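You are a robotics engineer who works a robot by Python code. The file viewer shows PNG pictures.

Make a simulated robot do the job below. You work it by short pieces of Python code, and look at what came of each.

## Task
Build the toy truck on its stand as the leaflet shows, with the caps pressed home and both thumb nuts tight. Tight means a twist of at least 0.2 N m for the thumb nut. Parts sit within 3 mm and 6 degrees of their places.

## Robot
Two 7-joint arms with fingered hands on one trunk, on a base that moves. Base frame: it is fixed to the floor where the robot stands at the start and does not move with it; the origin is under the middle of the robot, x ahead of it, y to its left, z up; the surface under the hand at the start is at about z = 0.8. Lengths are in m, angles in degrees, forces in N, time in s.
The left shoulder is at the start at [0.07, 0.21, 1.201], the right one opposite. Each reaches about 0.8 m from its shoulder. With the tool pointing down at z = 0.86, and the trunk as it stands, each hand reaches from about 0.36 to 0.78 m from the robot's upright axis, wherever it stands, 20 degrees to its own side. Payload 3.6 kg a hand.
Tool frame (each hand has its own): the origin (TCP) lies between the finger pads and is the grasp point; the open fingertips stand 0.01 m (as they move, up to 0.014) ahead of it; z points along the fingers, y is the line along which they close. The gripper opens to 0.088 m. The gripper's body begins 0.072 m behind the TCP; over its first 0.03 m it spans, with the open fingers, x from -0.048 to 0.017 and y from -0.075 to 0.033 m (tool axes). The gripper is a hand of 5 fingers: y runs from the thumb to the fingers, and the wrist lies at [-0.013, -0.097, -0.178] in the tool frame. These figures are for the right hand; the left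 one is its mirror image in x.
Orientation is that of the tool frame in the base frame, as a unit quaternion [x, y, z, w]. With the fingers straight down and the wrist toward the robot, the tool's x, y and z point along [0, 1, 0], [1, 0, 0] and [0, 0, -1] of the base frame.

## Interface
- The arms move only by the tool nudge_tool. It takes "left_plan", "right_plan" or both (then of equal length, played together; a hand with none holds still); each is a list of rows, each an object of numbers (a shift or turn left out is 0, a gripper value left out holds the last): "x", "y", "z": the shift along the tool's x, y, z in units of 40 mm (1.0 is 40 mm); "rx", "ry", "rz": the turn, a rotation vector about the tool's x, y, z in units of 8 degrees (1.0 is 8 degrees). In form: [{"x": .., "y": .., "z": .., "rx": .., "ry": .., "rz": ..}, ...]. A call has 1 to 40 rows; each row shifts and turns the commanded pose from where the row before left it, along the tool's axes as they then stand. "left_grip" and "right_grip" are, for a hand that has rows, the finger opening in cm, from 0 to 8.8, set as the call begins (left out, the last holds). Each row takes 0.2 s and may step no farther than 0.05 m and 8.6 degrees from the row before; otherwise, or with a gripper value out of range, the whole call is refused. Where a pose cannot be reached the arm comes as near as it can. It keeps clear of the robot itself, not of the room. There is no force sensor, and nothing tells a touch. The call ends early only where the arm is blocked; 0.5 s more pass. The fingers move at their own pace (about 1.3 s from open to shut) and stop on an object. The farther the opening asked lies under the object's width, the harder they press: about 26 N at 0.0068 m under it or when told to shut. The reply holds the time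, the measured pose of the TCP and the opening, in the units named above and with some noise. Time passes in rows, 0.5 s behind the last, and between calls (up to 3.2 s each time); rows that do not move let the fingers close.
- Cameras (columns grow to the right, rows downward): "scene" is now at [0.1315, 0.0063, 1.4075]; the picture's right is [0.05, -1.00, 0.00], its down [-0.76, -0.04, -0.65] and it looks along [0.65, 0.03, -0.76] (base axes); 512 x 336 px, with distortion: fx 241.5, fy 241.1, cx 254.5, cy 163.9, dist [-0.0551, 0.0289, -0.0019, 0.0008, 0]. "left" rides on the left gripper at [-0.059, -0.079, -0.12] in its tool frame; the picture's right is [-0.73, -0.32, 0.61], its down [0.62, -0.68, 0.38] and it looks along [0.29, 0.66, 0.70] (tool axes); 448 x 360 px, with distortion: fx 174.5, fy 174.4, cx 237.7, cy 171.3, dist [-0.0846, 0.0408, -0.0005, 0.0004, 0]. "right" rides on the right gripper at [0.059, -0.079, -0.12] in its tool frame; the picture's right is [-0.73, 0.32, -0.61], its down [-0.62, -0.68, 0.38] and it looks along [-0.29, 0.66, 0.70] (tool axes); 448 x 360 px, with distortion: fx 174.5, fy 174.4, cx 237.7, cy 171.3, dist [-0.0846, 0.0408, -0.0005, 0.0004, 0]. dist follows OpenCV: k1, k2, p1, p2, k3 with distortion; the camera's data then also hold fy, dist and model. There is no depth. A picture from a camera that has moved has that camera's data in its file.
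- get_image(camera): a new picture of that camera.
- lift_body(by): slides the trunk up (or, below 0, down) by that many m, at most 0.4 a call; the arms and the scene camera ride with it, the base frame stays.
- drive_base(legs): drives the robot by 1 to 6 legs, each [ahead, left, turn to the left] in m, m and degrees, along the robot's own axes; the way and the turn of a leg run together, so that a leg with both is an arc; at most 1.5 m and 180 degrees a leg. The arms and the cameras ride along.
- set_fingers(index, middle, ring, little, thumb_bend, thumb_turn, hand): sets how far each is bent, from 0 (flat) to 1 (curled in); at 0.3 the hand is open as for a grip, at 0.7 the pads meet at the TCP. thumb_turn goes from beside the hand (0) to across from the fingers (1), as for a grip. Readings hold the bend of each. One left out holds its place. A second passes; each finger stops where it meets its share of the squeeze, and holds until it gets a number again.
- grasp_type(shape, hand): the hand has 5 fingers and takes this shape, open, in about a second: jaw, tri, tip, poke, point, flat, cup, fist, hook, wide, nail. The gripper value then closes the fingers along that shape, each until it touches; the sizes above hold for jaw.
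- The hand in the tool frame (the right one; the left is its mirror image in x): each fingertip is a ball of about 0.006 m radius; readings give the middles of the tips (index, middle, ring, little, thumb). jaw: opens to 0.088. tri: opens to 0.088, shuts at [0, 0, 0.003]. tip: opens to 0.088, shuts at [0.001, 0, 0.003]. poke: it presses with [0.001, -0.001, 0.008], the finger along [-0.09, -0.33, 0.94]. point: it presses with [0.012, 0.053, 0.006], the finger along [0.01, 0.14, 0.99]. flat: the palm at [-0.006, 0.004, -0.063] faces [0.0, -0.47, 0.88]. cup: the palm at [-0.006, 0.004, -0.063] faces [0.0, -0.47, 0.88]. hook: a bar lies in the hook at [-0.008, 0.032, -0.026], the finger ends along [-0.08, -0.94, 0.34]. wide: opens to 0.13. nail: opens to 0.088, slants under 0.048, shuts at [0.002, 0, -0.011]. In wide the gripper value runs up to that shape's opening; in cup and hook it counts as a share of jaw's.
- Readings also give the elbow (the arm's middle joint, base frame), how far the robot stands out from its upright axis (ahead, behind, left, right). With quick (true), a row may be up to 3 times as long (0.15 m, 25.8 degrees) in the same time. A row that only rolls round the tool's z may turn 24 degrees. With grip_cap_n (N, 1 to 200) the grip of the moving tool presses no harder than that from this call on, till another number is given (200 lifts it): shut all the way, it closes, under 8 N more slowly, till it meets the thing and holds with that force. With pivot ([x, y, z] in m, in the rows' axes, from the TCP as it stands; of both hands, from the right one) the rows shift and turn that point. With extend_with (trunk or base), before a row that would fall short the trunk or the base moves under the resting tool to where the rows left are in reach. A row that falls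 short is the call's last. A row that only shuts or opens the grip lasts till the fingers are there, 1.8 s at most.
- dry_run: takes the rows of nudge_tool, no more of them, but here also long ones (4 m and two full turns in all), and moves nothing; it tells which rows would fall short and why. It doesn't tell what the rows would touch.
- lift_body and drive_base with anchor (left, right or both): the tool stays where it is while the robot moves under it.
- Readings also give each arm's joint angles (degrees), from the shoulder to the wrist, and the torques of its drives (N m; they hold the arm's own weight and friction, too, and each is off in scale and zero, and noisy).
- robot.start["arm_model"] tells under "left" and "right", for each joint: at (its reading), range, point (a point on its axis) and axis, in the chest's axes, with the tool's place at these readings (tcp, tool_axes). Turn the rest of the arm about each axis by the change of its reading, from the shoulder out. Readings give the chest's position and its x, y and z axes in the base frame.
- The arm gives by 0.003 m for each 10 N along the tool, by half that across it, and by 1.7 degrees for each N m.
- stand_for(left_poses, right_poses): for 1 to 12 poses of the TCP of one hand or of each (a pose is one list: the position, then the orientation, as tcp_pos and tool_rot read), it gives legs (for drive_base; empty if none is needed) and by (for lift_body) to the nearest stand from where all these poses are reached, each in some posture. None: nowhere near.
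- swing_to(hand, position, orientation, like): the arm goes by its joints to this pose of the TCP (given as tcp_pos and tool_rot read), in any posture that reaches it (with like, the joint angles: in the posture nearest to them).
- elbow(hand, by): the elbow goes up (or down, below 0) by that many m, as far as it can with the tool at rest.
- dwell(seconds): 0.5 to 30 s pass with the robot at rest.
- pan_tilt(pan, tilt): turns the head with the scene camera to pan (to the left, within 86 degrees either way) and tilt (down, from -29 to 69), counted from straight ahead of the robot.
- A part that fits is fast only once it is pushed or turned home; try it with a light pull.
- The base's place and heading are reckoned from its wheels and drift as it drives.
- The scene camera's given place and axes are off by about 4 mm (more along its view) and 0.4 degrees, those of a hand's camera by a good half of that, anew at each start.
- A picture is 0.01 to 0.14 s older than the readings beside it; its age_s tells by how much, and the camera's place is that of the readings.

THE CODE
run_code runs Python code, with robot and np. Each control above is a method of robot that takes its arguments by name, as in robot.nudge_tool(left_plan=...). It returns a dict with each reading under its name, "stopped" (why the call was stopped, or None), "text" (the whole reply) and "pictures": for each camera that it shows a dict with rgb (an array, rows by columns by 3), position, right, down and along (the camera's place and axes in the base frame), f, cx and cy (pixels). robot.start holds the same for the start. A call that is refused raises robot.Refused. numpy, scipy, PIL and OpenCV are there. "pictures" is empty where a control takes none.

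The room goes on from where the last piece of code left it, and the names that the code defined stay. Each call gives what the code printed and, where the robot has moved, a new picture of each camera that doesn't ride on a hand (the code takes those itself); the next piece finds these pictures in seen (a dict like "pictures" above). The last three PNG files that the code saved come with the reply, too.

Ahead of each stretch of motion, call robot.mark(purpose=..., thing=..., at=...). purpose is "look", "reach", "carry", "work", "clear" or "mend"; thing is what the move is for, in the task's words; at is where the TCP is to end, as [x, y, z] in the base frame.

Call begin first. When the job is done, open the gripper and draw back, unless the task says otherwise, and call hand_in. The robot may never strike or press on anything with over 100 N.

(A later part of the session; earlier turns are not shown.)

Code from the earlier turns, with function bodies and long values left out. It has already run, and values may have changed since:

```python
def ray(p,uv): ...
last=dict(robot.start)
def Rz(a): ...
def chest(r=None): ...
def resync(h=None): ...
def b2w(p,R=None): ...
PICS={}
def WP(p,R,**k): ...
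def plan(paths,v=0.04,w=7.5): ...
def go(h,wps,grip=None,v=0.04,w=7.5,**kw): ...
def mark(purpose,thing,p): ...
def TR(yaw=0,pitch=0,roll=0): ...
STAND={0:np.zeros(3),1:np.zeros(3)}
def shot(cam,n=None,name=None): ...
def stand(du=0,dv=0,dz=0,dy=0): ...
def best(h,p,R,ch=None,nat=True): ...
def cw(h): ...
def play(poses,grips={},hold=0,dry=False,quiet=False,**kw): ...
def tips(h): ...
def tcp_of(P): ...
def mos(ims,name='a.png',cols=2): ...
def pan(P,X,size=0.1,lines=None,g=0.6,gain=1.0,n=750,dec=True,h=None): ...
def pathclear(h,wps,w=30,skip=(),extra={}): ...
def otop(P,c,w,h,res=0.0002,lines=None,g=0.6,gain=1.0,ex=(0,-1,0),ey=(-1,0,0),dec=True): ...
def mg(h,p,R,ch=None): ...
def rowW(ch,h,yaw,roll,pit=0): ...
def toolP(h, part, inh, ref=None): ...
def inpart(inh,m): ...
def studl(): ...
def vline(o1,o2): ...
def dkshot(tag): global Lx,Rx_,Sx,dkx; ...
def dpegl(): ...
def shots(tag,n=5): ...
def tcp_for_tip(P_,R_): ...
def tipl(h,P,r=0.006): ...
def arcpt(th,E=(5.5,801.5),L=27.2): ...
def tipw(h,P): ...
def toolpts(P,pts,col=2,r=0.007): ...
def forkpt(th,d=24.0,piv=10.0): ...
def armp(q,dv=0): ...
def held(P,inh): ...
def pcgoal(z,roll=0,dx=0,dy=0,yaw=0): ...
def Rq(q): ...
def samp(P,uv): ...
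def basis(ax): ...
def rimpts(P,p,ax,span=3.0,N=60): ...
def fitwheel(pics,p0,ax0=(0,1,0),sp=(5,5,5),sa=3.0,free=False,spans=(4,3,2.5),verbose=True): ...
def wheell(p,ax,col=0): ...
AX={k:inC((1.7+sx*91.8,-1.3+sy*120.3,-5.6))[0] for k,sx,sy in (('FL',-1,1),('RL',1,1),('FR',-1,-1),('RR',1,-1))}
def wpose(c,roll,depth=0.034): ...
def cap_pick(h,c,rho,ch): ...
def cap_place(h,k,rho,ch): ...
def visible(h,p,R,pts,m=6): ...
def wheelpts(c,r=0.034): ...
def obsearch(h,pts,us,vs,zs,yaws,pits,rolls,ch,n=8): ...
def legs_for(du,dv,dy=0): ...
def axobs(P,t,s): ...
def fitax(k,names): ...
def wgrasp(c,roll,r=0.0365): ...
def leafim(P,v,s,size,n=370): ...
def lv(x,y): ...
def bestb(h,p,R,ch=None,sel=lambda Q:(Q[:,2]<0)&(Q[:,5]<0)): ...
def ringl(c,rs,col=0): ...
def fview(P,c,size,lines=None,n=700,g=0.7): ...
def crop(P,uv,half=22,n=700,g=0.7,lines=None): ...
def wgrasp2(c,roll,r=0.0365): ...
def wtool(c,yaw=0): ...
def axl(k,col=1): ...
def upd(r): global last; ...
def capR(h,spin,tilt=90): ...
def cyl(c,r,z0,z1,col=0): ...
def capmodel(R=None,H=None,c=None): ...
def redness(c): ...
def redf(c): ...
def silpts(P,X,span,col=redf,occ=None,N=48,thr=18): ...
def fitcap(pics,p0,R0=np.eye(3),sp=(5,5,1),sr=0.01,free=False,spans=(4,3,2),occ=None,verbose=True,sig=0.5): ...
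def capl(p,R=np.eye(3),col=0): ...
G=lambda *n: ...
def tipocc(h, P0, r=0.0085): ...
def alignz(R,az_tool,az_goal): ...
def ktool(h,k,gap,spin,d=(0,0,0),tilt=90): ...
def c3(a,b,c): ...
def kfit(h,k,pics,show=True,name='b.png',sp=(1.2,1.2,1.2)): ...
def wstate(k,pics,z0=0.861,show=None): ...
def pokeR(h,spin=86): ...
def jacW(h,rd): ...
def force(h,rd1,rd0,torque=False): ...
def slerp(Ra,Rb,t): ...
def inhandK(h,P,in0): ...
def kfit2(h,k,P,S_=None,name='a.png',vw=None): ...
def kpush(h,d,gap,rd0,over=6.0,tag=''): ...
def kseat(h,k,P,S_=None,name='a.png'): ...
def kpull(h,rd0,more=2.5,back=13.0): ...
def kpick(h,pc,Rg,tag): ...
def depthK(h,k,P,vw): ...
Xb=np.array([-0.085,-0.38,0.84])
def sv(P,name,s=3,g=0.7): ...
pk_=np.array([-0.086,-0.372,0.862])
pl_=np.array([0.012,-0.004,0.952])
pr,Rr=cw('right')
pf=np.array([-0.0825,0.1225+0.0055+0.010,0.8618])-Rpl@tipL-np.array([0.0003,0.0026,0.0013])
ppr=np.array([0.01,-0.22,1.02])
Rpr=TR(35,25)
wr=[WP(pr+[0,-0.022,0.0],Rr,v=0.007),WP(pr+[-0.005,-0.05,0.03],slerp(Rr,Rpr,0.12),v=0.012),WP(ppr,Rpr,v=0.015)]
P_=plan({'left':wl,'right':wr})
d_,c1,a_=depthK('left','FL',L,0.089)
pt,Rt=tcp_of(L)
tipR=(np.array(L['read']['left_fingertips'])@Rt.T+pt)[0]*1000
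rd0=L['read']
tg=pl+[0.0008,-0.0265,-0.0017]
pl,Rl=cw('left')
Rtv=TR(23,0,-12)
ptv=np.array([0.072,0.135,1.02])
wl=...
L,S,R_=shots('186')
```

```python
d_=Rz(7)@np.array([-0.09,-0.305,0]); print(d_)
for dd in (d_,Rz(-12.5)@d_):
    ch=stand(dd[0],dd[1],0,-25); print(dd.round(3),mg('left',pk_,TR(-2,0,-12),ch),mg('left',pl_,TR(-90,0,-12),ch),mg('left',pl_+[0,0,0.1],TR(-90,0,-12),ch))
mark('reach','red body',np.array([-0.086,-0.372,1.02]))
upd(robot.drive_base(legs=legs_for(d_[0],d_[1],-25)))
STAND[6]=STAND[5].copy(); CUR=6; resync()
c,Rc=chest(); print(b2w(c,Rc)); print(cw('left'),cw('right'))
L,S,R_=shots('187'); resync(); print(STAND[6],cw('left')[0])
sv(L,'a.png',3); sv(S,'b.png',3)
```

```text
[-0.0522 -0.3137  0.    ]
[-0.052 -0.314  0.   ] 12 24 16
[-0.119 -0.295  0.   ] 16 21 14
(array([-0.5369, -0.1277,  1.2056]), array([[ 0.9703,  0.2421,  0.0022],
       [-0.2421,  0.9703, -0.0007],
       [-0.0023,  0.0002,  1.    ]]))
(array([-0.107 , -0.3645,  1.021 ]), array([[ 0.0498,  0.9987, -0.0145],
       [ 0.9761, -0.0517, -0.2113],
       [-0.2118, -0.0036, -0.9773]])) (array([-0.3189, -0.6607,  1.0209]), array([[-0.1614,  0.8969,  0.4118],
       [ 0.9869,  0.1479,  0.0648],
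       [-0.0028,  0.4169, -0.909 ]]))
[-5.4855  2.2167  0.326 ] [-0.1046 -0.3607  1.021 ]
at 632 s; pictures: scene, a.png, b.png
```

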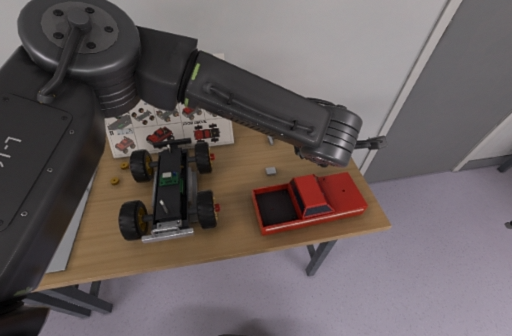

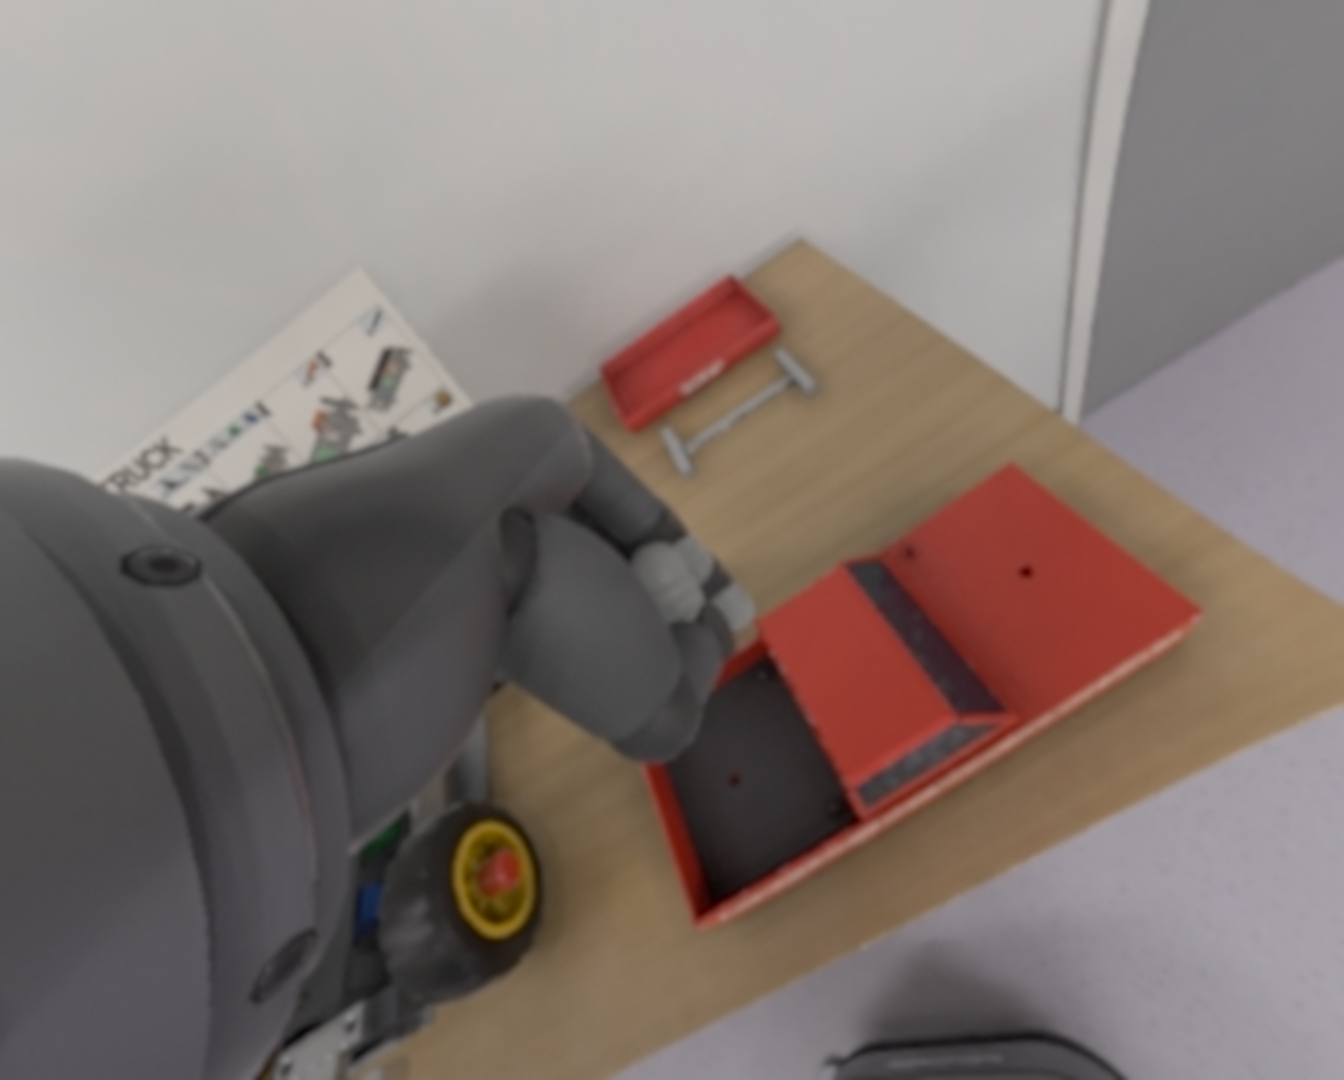

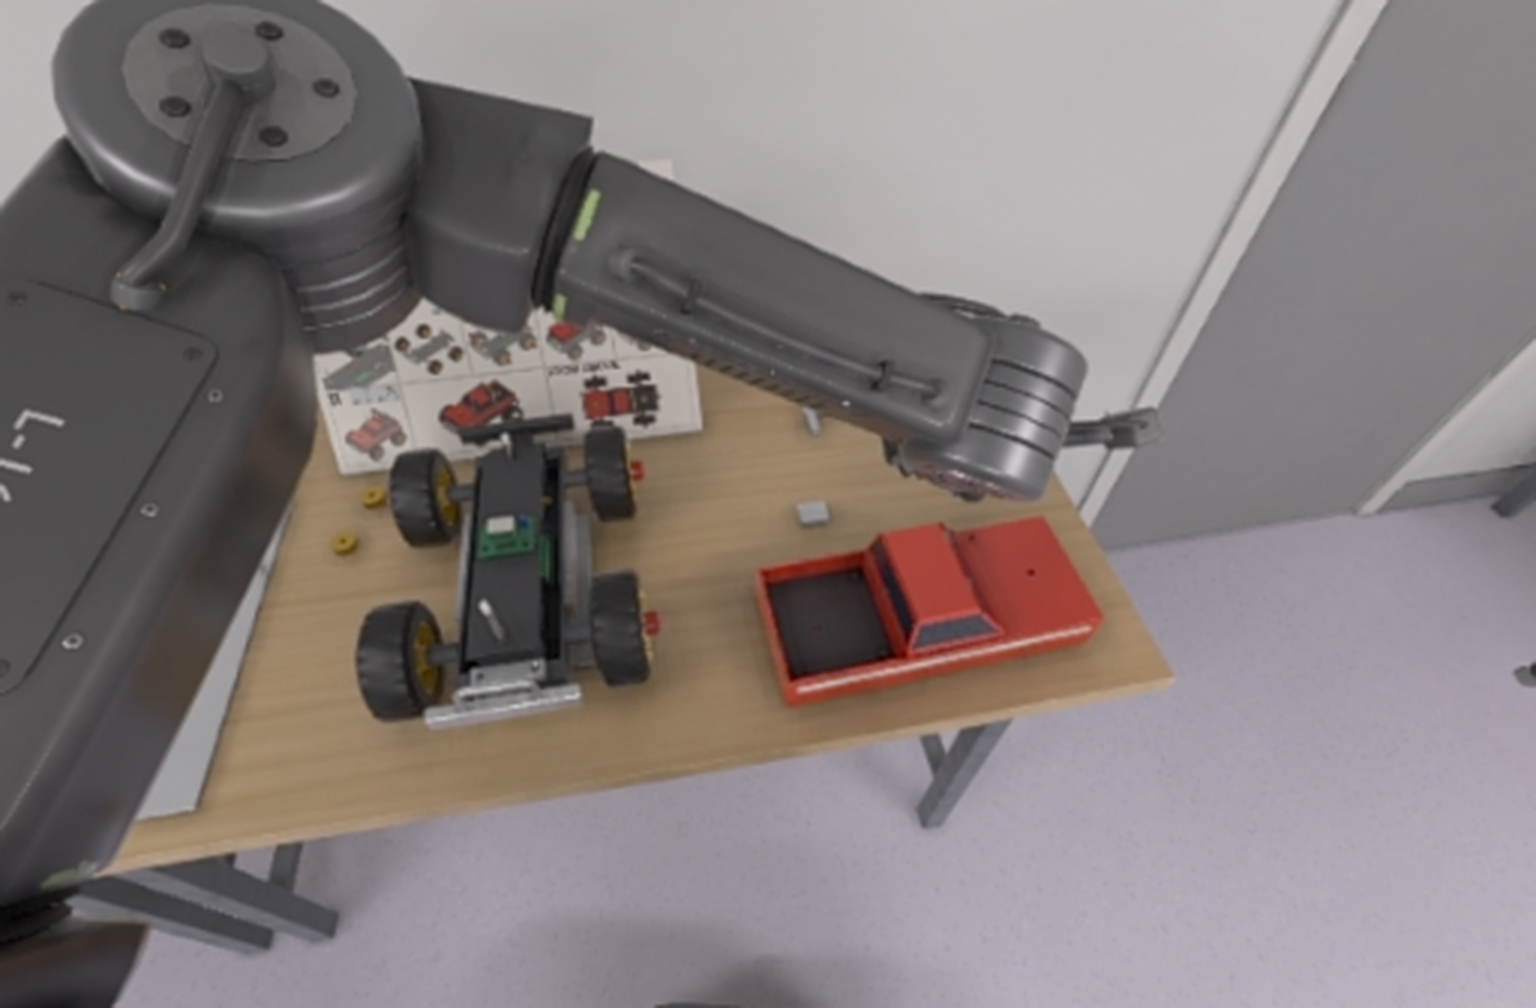

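```python
BP=dict(xf=-152.,xr=152.,w=59.5,H=46.,cf=-45.,cr=41.,cw=56.,rf=-20.,rr=36.,rw=48.,Hr=85.5,hf=-104.,hr=106.,bz=20.6,t=3.,ax=-61.,ay=-48.,sx=57.,sy=43.6)
def bodyl(p,R,B=None,col=0,holes=True):
    B=B or BP; w=B['w']
    def rect(x0,x1,y,z): return np.array([[x0,-y,z],[x1,-y,z],[x1,y,z],[x0,y,z],[x0,-y,z]],float)
    Ls=[rect(B['xf'],B['xr'],w,0),rect(B['xf'],B['xr'],w,B['H']),rect(B['cf'],B['cr'],B['cw'],B['H']),rect(B['rf'],B['rr'],B['rw'],B['Hr']),rect(B['cr'],B['xr']-B['t'],w-B['t'],B['bz'])]
    for i in range(4): Ls+= [np.array([Ls[0][i],Ls[1][i]]),np.array([Ls[2][i],Ls[3][i]])]
    a=np.linspace(0,2*np.pi,17)[:,None]; C_=np.c_[np.cos(a),np.sin(a),0*a]
    if holes: Ls+=[np.array([B['hf'],0,B['H']])+4.2*C_,np.array([B['hr'],0,B['bz']])+4.2*C_]
    return [(p+(l/1000)@R.T,col) for l in Ls]
pB=np.array([-0.0857,-0.3803,0.801]); RB=Rz(91.85)
ln=bodyl(pB,RB)
mos([pan(PICS[n],Xb,0.36,n=740,lines=ln) for n in ('L187','S187','R79','S0')],'a.png',2)
mos([pan(PICS['L187'],Xb,0.38,n=1480,h=1100)],'b.png',1)
```

```text
at 632 s; pictures: a.png, b.png
```

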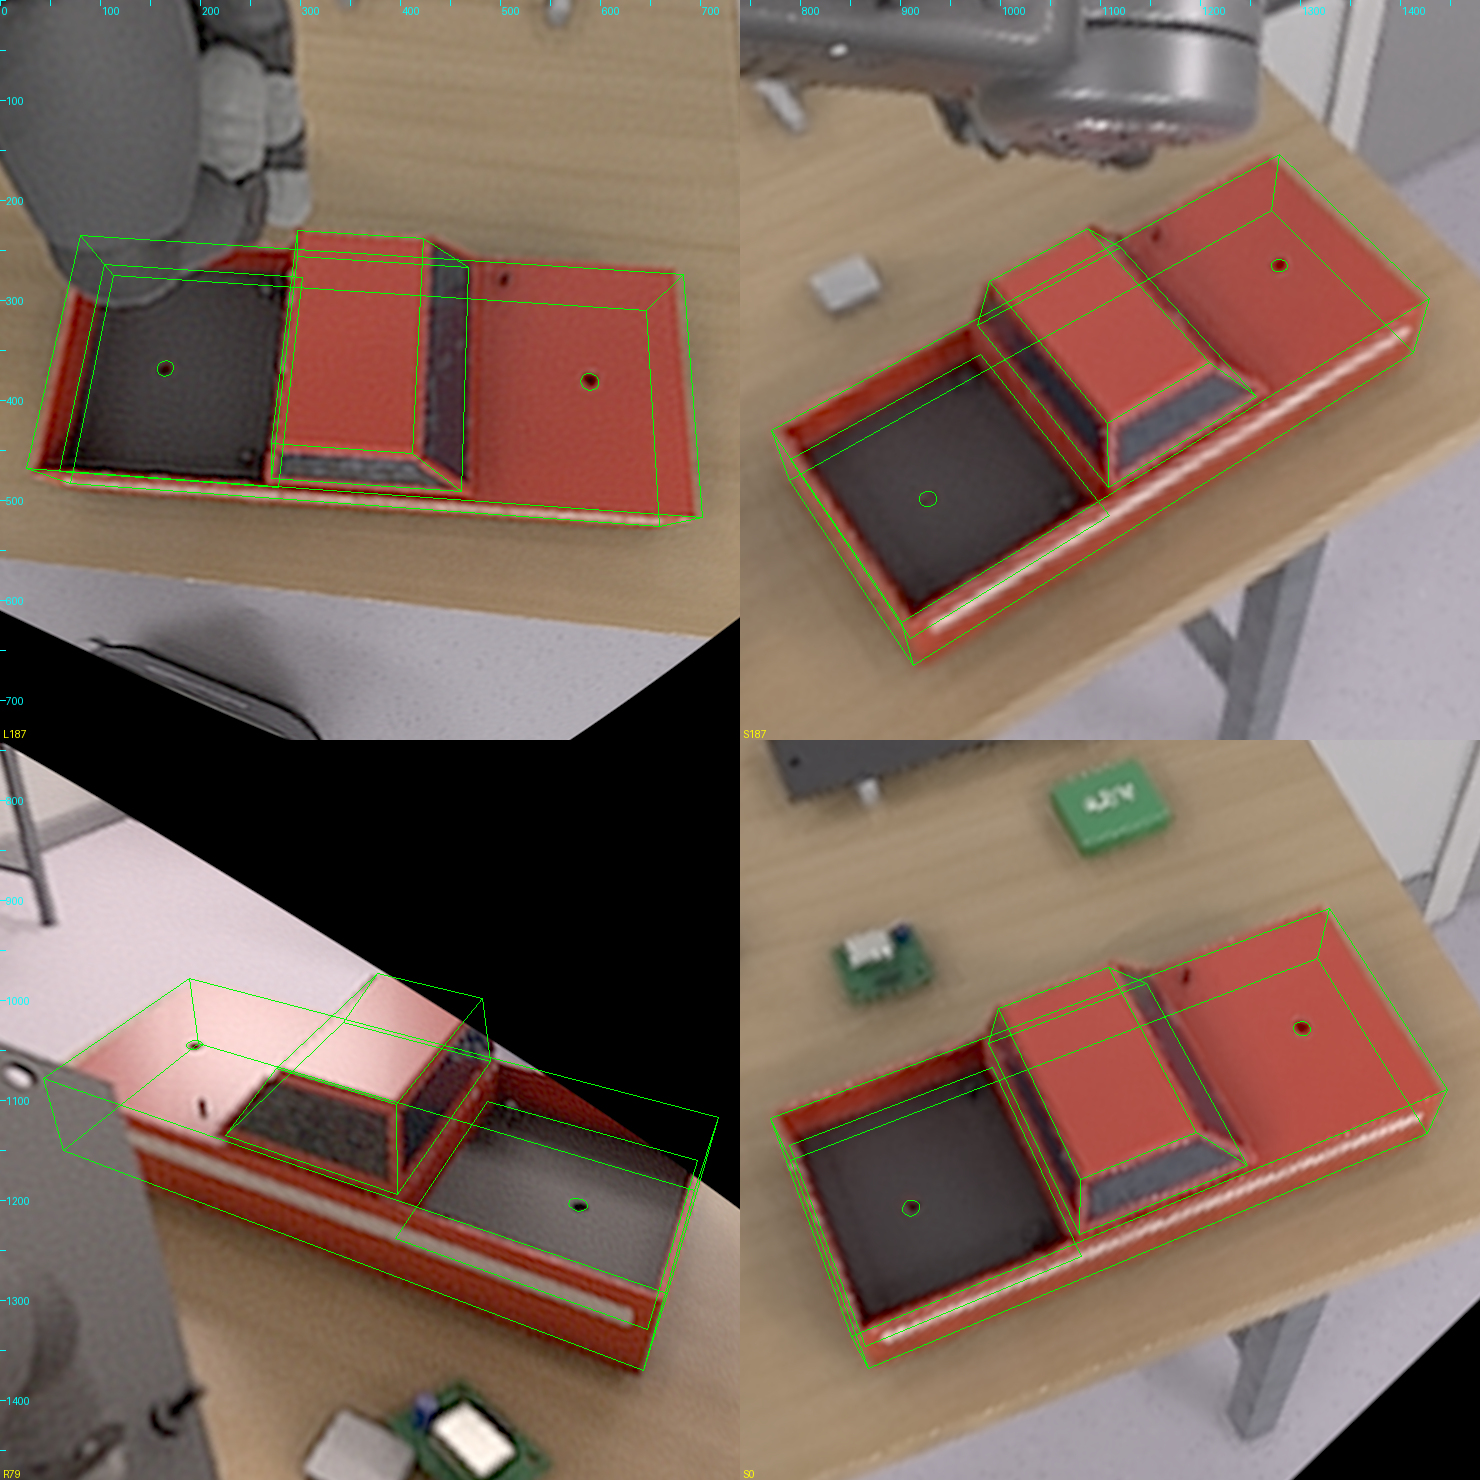

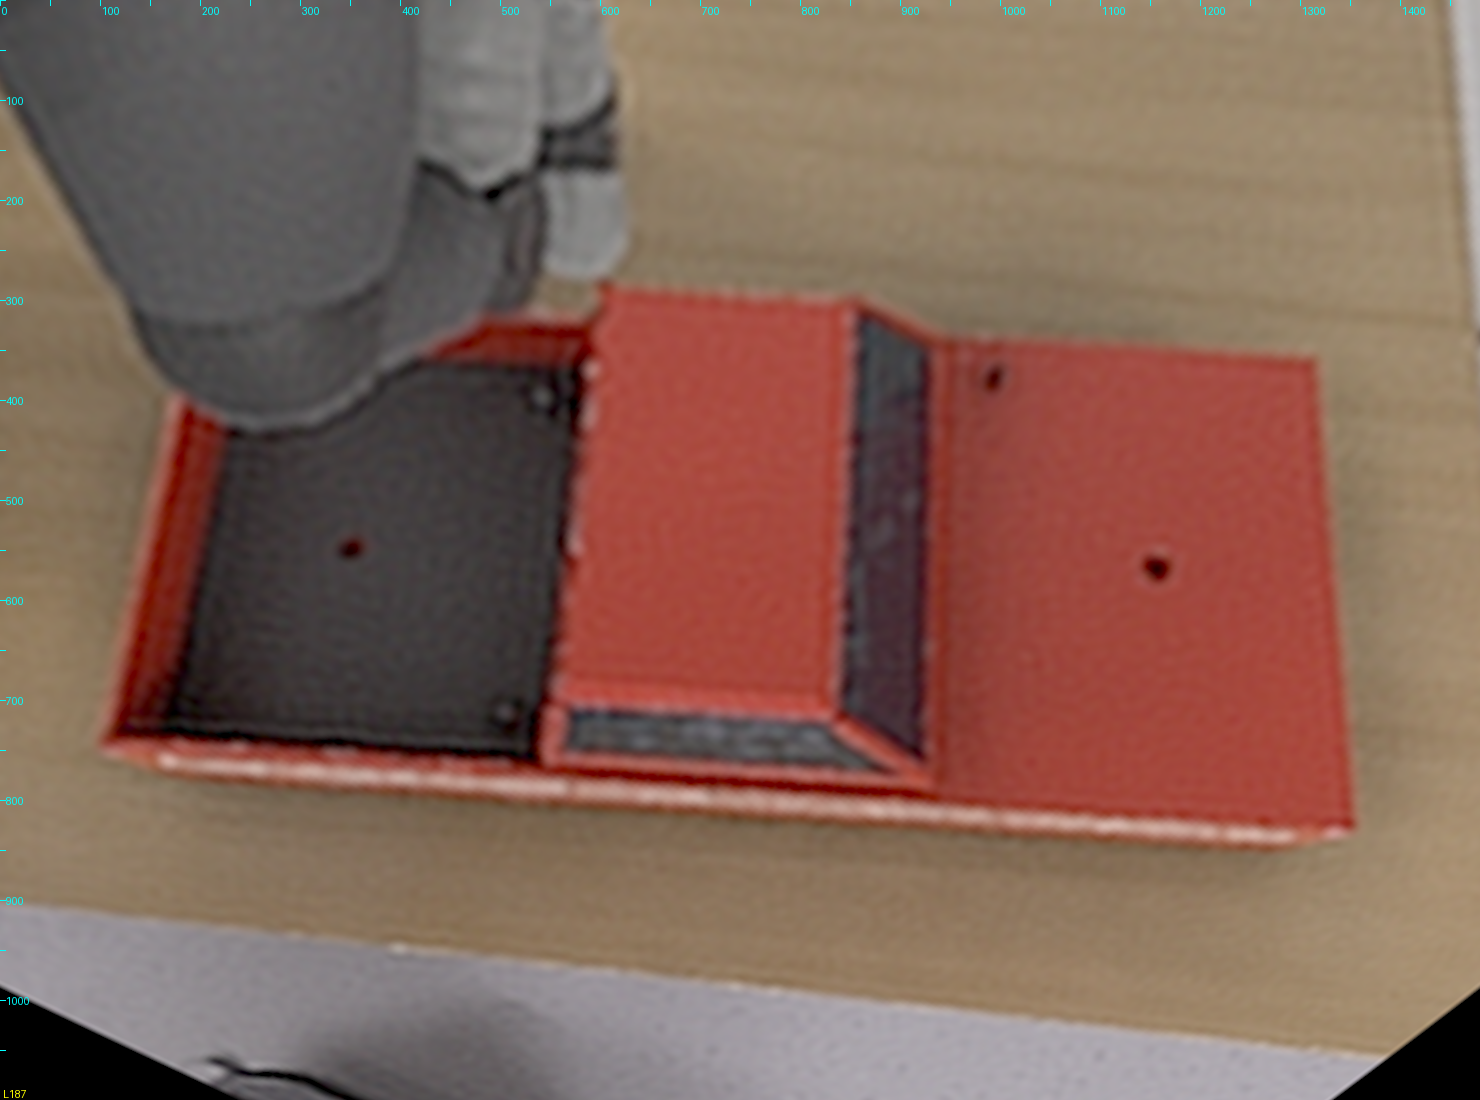

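```python
BP.update(xf=-151,xr=151,cf=-48,rf=-22)
def inB(x,y,z,p=None,R=None):
    return (pB if p is None else p)+(RB if R is None else R)@np.array([x,y,z])/1000
Rg=TR(1.85,0,-12); print(Rg, RB)
ppre=inB(-3,0,85.5+14)
mark('reach','red body',ppre)
upd(robot.grasp_type(shape='wide',hand='left')); tips('left')
pl,Rl=cw('left')
wl=[WP(ppre+[0,0,0.03],Rg),WP(ppre,Rg,v=0.012)]
assert 'every row' in go('left',wl,dry=True)['text'][:30]
go('left',wl,grip=11.8,grip_cap_n=22); tips('left')
L,S,R_=shots('188')
pt,Rt=tcp_of(L); print(pt*1000,cw('left')[0]*1000); T_=np.array(L['read']['left_fingertips'])@Rt.T+pt; print(((T_-pB)@RB*1000).round(1))
ln=bodyl(pB,RB)
mos([pan(L,inB(-10,0,70),0.22,n=740,lines=ln),pan(S,inB(0,0,70),0.25,n=740,lines=ln)],'a.png',2); sv(L,'b.png',3)
```

```text
[[-0.0316  0.9995  0.0067]
 [ 0.9776  0.0323 -0.2078]
 [-0.2079  0.     -0.9781]] [[-0.0323 -0.9995  0.    ]
 [ 0.9995 -0.0323  0.    ]
 [ 0.      0.      1.    ]]
wide 0.1252 bend [0.15, 0.17, 0.18, 0.16, 0.01, 1.0] tips [[-3.1, 68.6, -11.1], [10.1, 67.9, -9.9], [23.7, 65.3, -10.8], [38.9, 56.9, -22.9], [0.8, -67.1, -9.9]]
7 rows: every row is in reach
left tcp [-0.0876 -0.3859  0.8999] err mm [-2.  -2.6 -0.6] deg [0.  0.  0.1] w 0.1183 q [80.6, -3.8, -104.2, 84.1, 42.2, -79.0, 118.9]
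wide 0.1183 bend [0.19, 0.2, 0.17, 0.06, 0.0, 1.0] tips [[-5.3, 65.2, -6.7], [8.7, 64.2, -6.1], [22.9, 66.3, -9.5], [37.5, 60.9, -27.4], [0.4, -65.0, -7.4]]
[ -87.5436 -385.8314  899.6701] [ -85.9333 -383.051   900.5   ]
[[ -9.  -63.2 106.4]
 [  4.5 -62.1 102.9]
 [ 19.1 -64.2 103.3]
 [ 37.1 -58.7 117.7]
 [ -3.7  67.  105.8]]
at 635 s; pictures: scene, a.png, b.png
```

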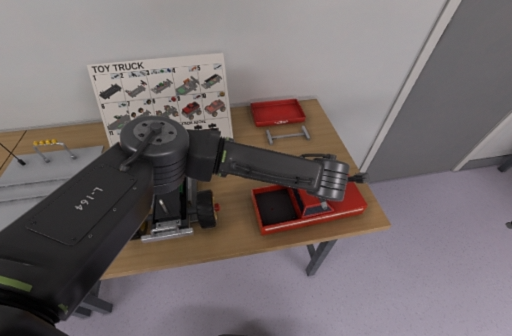

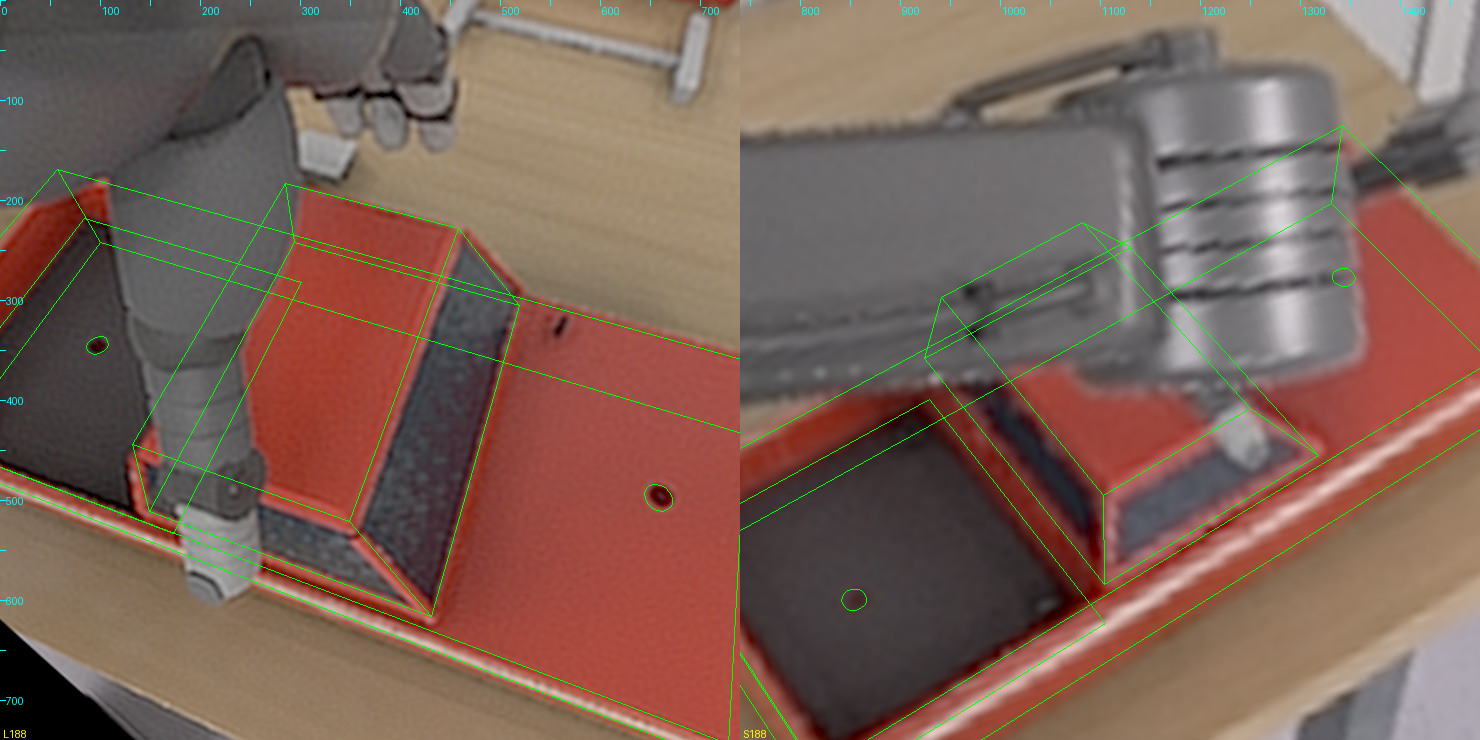

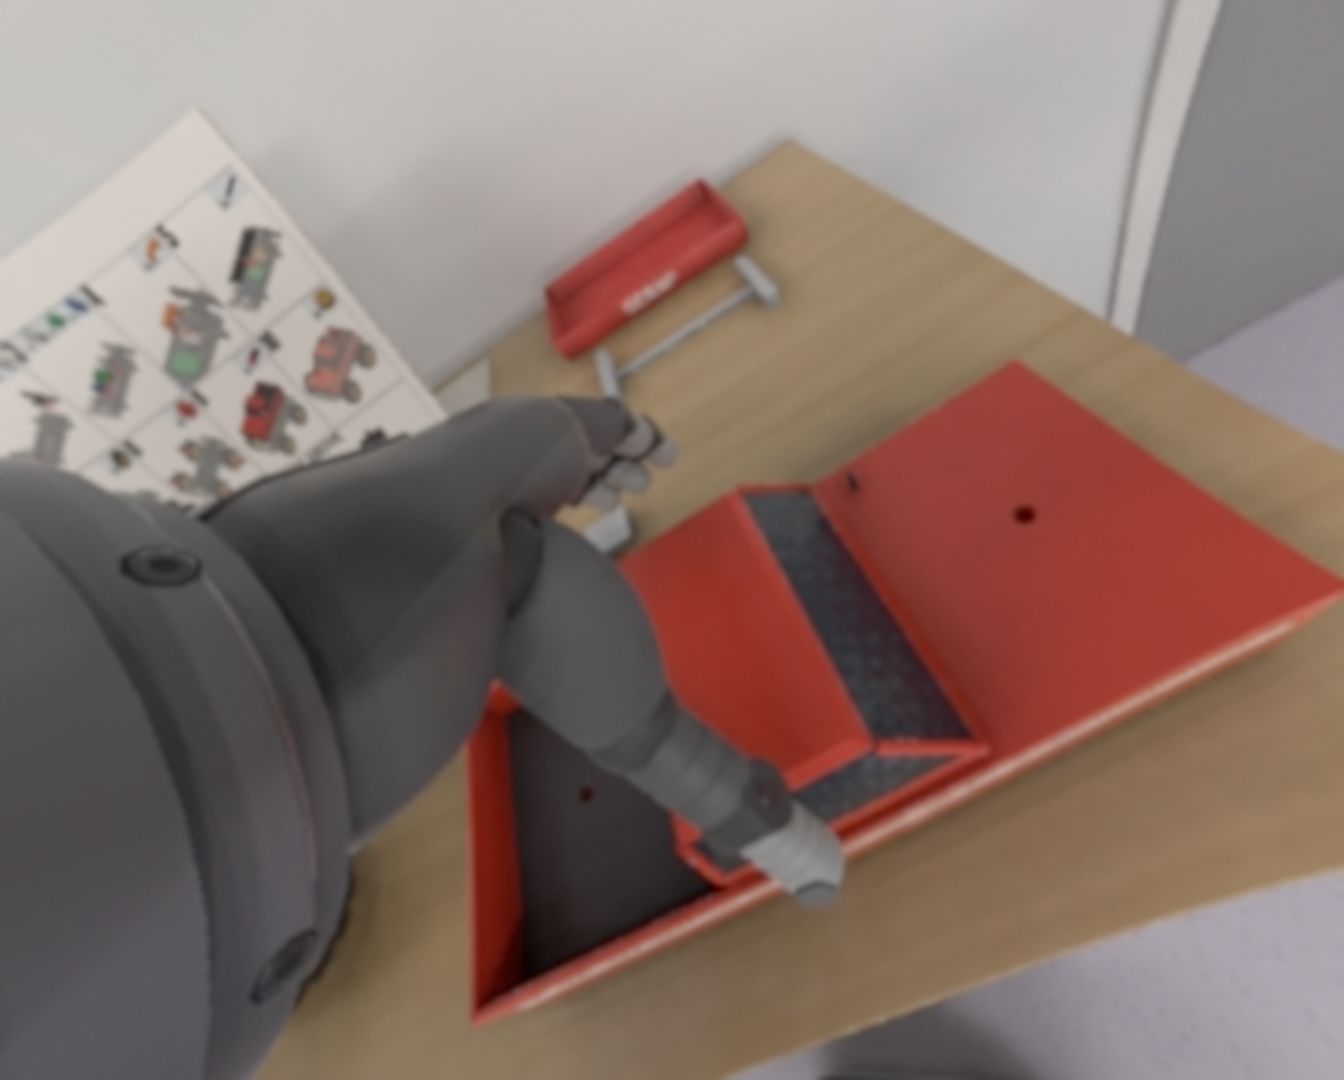

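```python
def ontool(P,uv,x):
    pt,Rt=tcp_of(P); d=Rt.T@ray(P,np.array(uv,float)); c=Rt.T@(P['position']-pt); t=(x/1000-c[0])/d[0]; return ((c+t*d)*1000).round(1)
for uv,x in (((255.5,265),-7),((250,270),0),((268,288),0),((225,248),0),((208,232),0),((175,178),-12)): print(uv,ontool(L,uv,x))
ws=[(k,P['read']['left_opening'] if 'left_opening' in P['read'] else None,P['read']['left_bend'][4]) for k,P in PICS.items() if k[0]=='L' and 'read' in P and 'left_bend' in P['read'] and P['read']['left_bend'][4]<0.36]
print(ws); print([k for k in L['read'] if 'left' in k])
ws=[(k,P['read']['right_bend'][4]) for k,P in PICS.items() if k[0]=='R' and 'read' in P and 'right_bend' in P['read'] and P['read']['right_bend'][4]<0.29]
print(ws)
```

```text
(255.5, 265) [ -7.  -56.5 -26.7]
(250, 270) [  0.  -56.3 -22.5]
(268, 288) [  0.  -67.1 -10.3]
(225, 248) [  0.  -44.1 -39.3]
(208, 232) [  0.  -35.9 -49.8]
(175, 178) [-12.  -19.1 -77.5]
[('L0', None, 0.3), ('L1', None, 0.3), ('L1b', None, 0.3), ('L4', None, 0.3), ('L5', None, 0.3), ('L62', None, 0.33), ('L66', None, 0.3), ('L188', None, 0.0)]
['left_tcp_pos', 'left_tool_rot', 'left_grip_width', 'left_shape', 'left_bend', 'left_fingertips', 'left_joint angles', 'left_joint torques', 'left_elbow', "left joints allow a turn about the tool's z of", 'trunk travel left (down, up)']
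[]
at 635 s; pictures: none, as the robot has not moved
```

```python
for n in ('L66','L62','L5','L188'):
    P=PICS[n]; print(n,P['read']['left_shape'],P['read']['left_bend'],(np.array(P['read']['left_fingertips'])*1000).round(1).tolist())
def toolgrid(P):
    pt,Rt=tcp_of(P); ln=[]
    for y in range(-70,-19,10): ln.append((pt+np.array([[0,y,z] for z in (-50,10)])/1000@Rt.T,1 if y==-50 else 0))
    for z in range(-50,11,10): ln.append((pt+np.array([[0,y,z] for y in (-70,-20)])/1000@Rt.T,1 if z==0 else 0))
    return ln
mos([crop(PICS[n],np.array([240,262.]),half=55,n=740,lines=toolgrid(PICS[n])) for n in ('L66','L5','L188')],'a.png',2)
```

```text
L66 tip [0.33, 0.91, 0.97, 0.98, 0.3, 0.97] [[-1.2, 48.0, 1.6], [8.5, -3.9, -36.6], [20.8, -5.7, -48.2], [31.3, -7.2, -53.5], [-0.8, -50.5, 1.0]]
L62 fingers [0.73, 0.74, 1.0, 1.0, 0.33, 1.0] [[-6.4, -1.2, 0.2], [8.5, -4.7, -1.1], [21.0, -3.0, -55.0], [31.4, -5.0, -58.3], [5.0, -34.1, 3.4]]
L5 tri [0.31, 0.3, 0.95, 0.96, 0.3, 0.97] [[-7.2, 48.6, 1.9], [6.3, 49.8, 3.0], [21.9, -6.4, -46.7], [30.2, -7.0, -51.7], [0.2, -50.3, 0.8]]
L188 wide [0.19, 0.2, 0.17, 0.06, 0.0, 1.0] [[-5.3, 65.2, -6.7], [8.7, 64.2, -6.1], [22.9, 66.3, -9.5], [37.5, 60.9, -27.4], [0.4, -65.0, -7.4]]
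at 635 s; pictures: a.png
```

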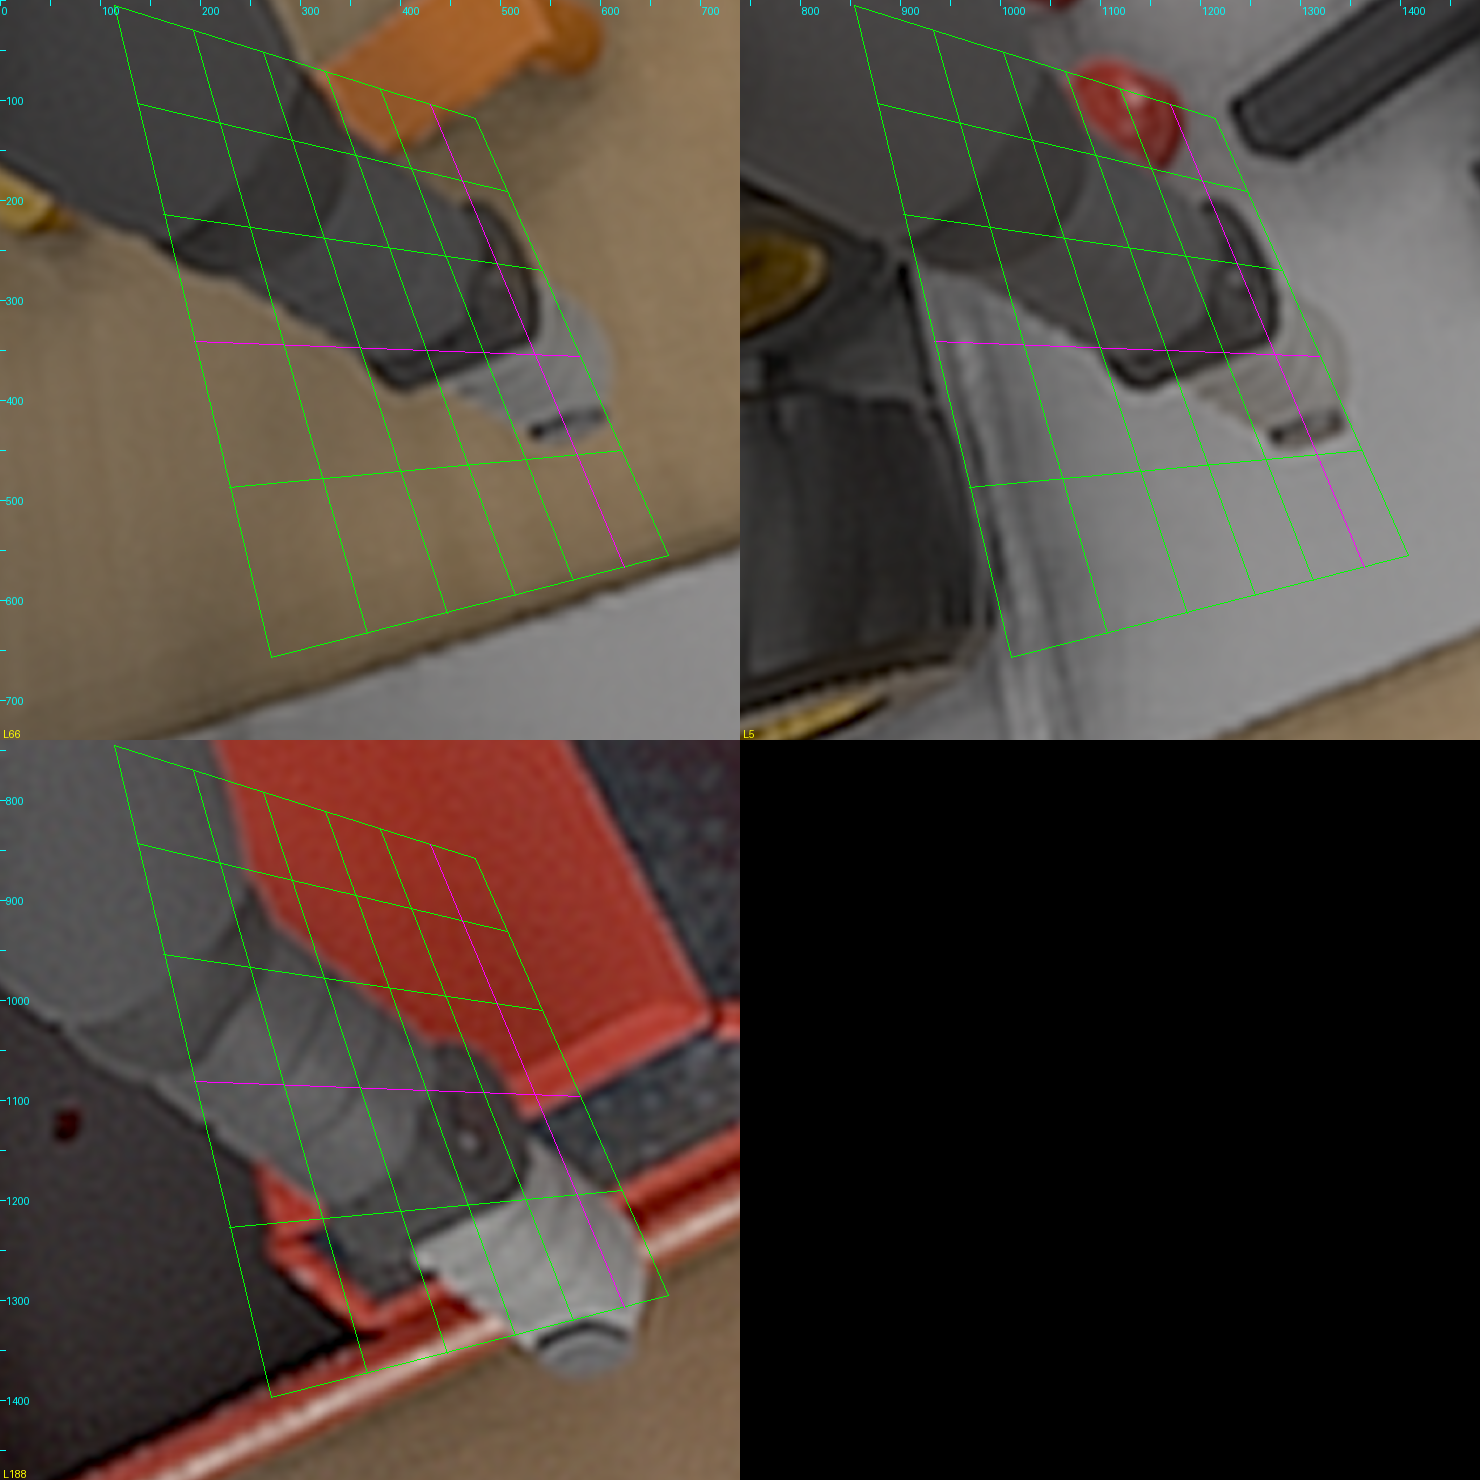

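```python
pl,Rl=cw('left'); pt,Rt=tcp_of(L); zb=((pt-pB)@RB*1000); print(zb)
pg=pl+RB@np.array([-1,0.3,67.0-zb[2]])/1000
wl=[WP(pg+[0,0,0.012],Rl,v=0.01),WP(pg,Rl,v=0.005)]
r=go('left',wl,dry=True); assert 'every row' in r['text'][:30]
mark('reach','red body',pg)
go('left',wl)
rdB0=dict(last)
go('left',[WP(pg,Rl,v=0.005)],grip=8.5,grip_cap_n=13,hold=4); tips('left')
L=shot('left',5,name='L189')
pt,Rt=tcp_of(L); T_=np.array(L['read']['left_fingertips'])@Rt.T+pt; print(((T_-pB)@RB*1000).round(1)); print(force('left',last,rdB0))
ln=bodyl(pB,RB)
mos([pan(L,inB(-30,0,60),0.26,n=1100,h=900,lines=ln)],'a.png',1)
```

```text
[-5.469   2.0212 98.6701]
5 rows: every row is in reach
left tcp [-0.0865 -0.3866  0.8688] err mm [-0.3 -2.6 -0. ] deg [-0.1  0.1  0.1] w 0.1183 q [72.2, -3.7, -100.1, 80.7, 34.1, -79.7, 115.1]
left tcp [-0.0875 -0.3867  0.8717] err mm [-1.3 -2.7  2.9] deg [-0.1 -0.4  0.2] w 0.0972 q [72.4, -3.7, -100.1, 80.7, 34.0, -79.9, 115.0]
wide 0.0972 bend [0.27, 0.27, 0.26, 0.23, 0.07, 0.97] tips [[-5.3, 53.6, -0.8], [9.9, 55.0, 1.0], [23.0, 55.7, -1.8], [36.7, 52.3, -18.6], [-0.8, -58.0, -1.8]]
[[-11.4 -51.7  72.6]
 [  3.1 -53.   67.7]
 [ 16.5 -53.7  67.6]
 [ 33.4 -50.2  81.1]
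 [ -7.2  60.   71.9]]
(array([-0.76, -0.05, -4.23]), array([ 0.32, -0.04, -0.17, -0.18,  0.2 ,  0.07,  0.04]))
at 639 s; pictures: scene, a.png
```

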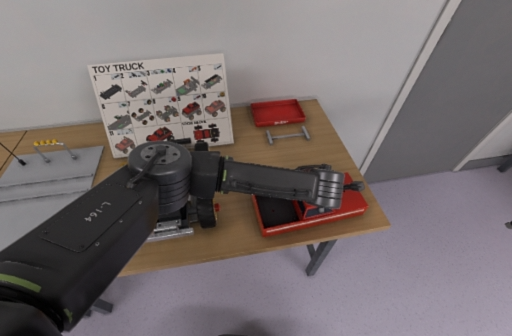

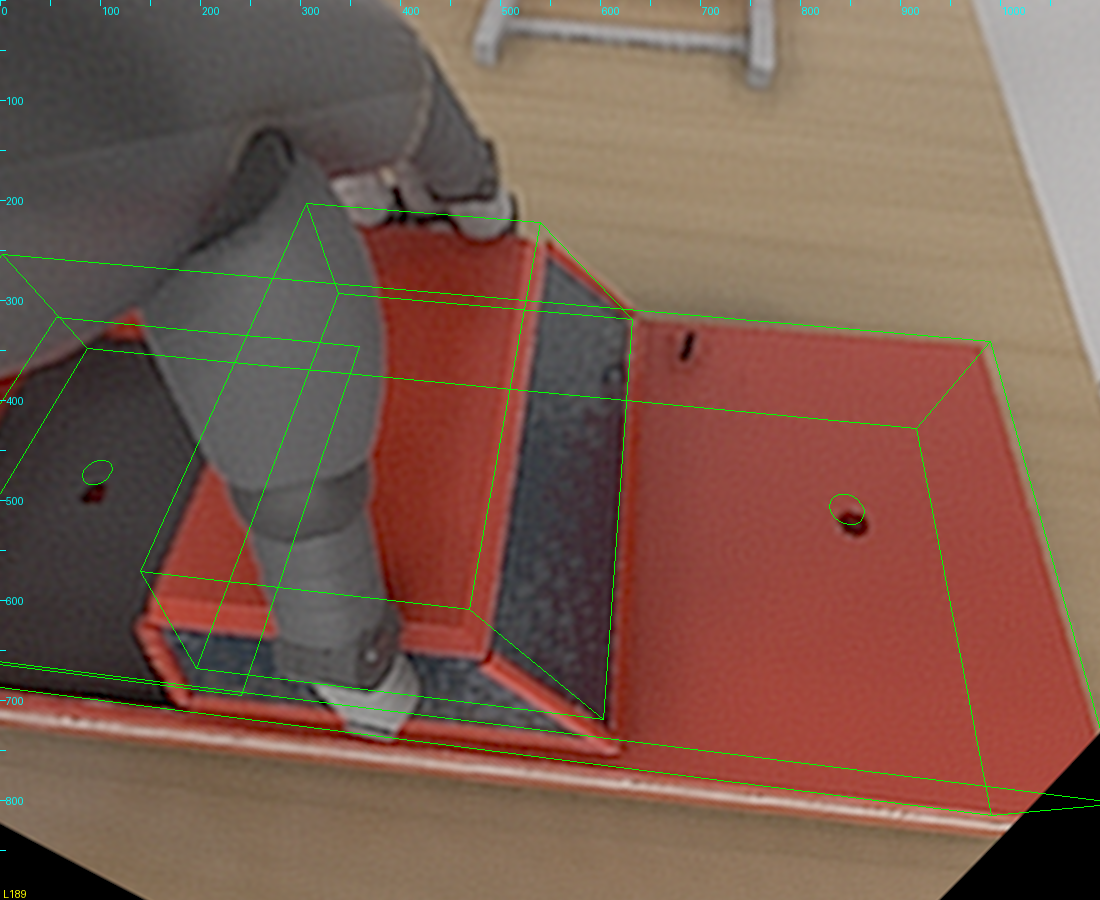

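```python
pl,Rl=cw('left')
mark('carry','red body',pl+[0,0,0.02])
go('left',[WP(pl+[0,0,0.022],Rl,v=0.005)]); tips('left'); print(force('left',last,rdB0))
L=shot('left',5,name='L190'); S=shot('scene',5,name='S190')
def edgefit_setup(): pass
a0=PICS['L189']['rgb']; a1=L['rgb']
im=np.stack([a0[...,0],a1[...,0],a1[...,0]],-1)
sv({'rgb':im},'b.png',3)
pt,Rt=tcp_of(PICS['L189']); inBd=(Rt.T@(pB+RB@np.array([0,0.0035,0])-pt),Rt.T@RB)
pb,Rb=held(L,inBd); ln=bodyl(pb,Rb)
mos([pan(L,inB(-30,0,60,pb,Rb),0.30,n=740,lines=ln),pan(S,inB(0,0,40,pb,Rb),0.36,n=740,lines=ln)],'a.png',2)
```

```text
left tcp [-0.0878 -0.3875  0.8908] err mm [-1.6 -3.5 -0. ] deg [-0.1  0.   0.2] w 0.0958 q [74.7, -3.0, -99.2, 83.1, 36.4, -81.4, 115.0]
wide 0.0958 bend [0.27, 0.27, 0.26, 0.24, 0.09, 0.97] tips [[-5.3, 53.6, -0.8], [8.7, 54.0, 1.1], [23.0, 55.7, -1.8], [36.4, 50.9, -18.1], [-1.1, -58.8, -1.5]]
(array([-0.1 ,  2.13,  3.57]), array([ 0.2 ,  0.5 ,  0.13,  0.17,  0.23,  0.26, -0.04]))
at 640 s; pictures: scene, b.png, a.png
```

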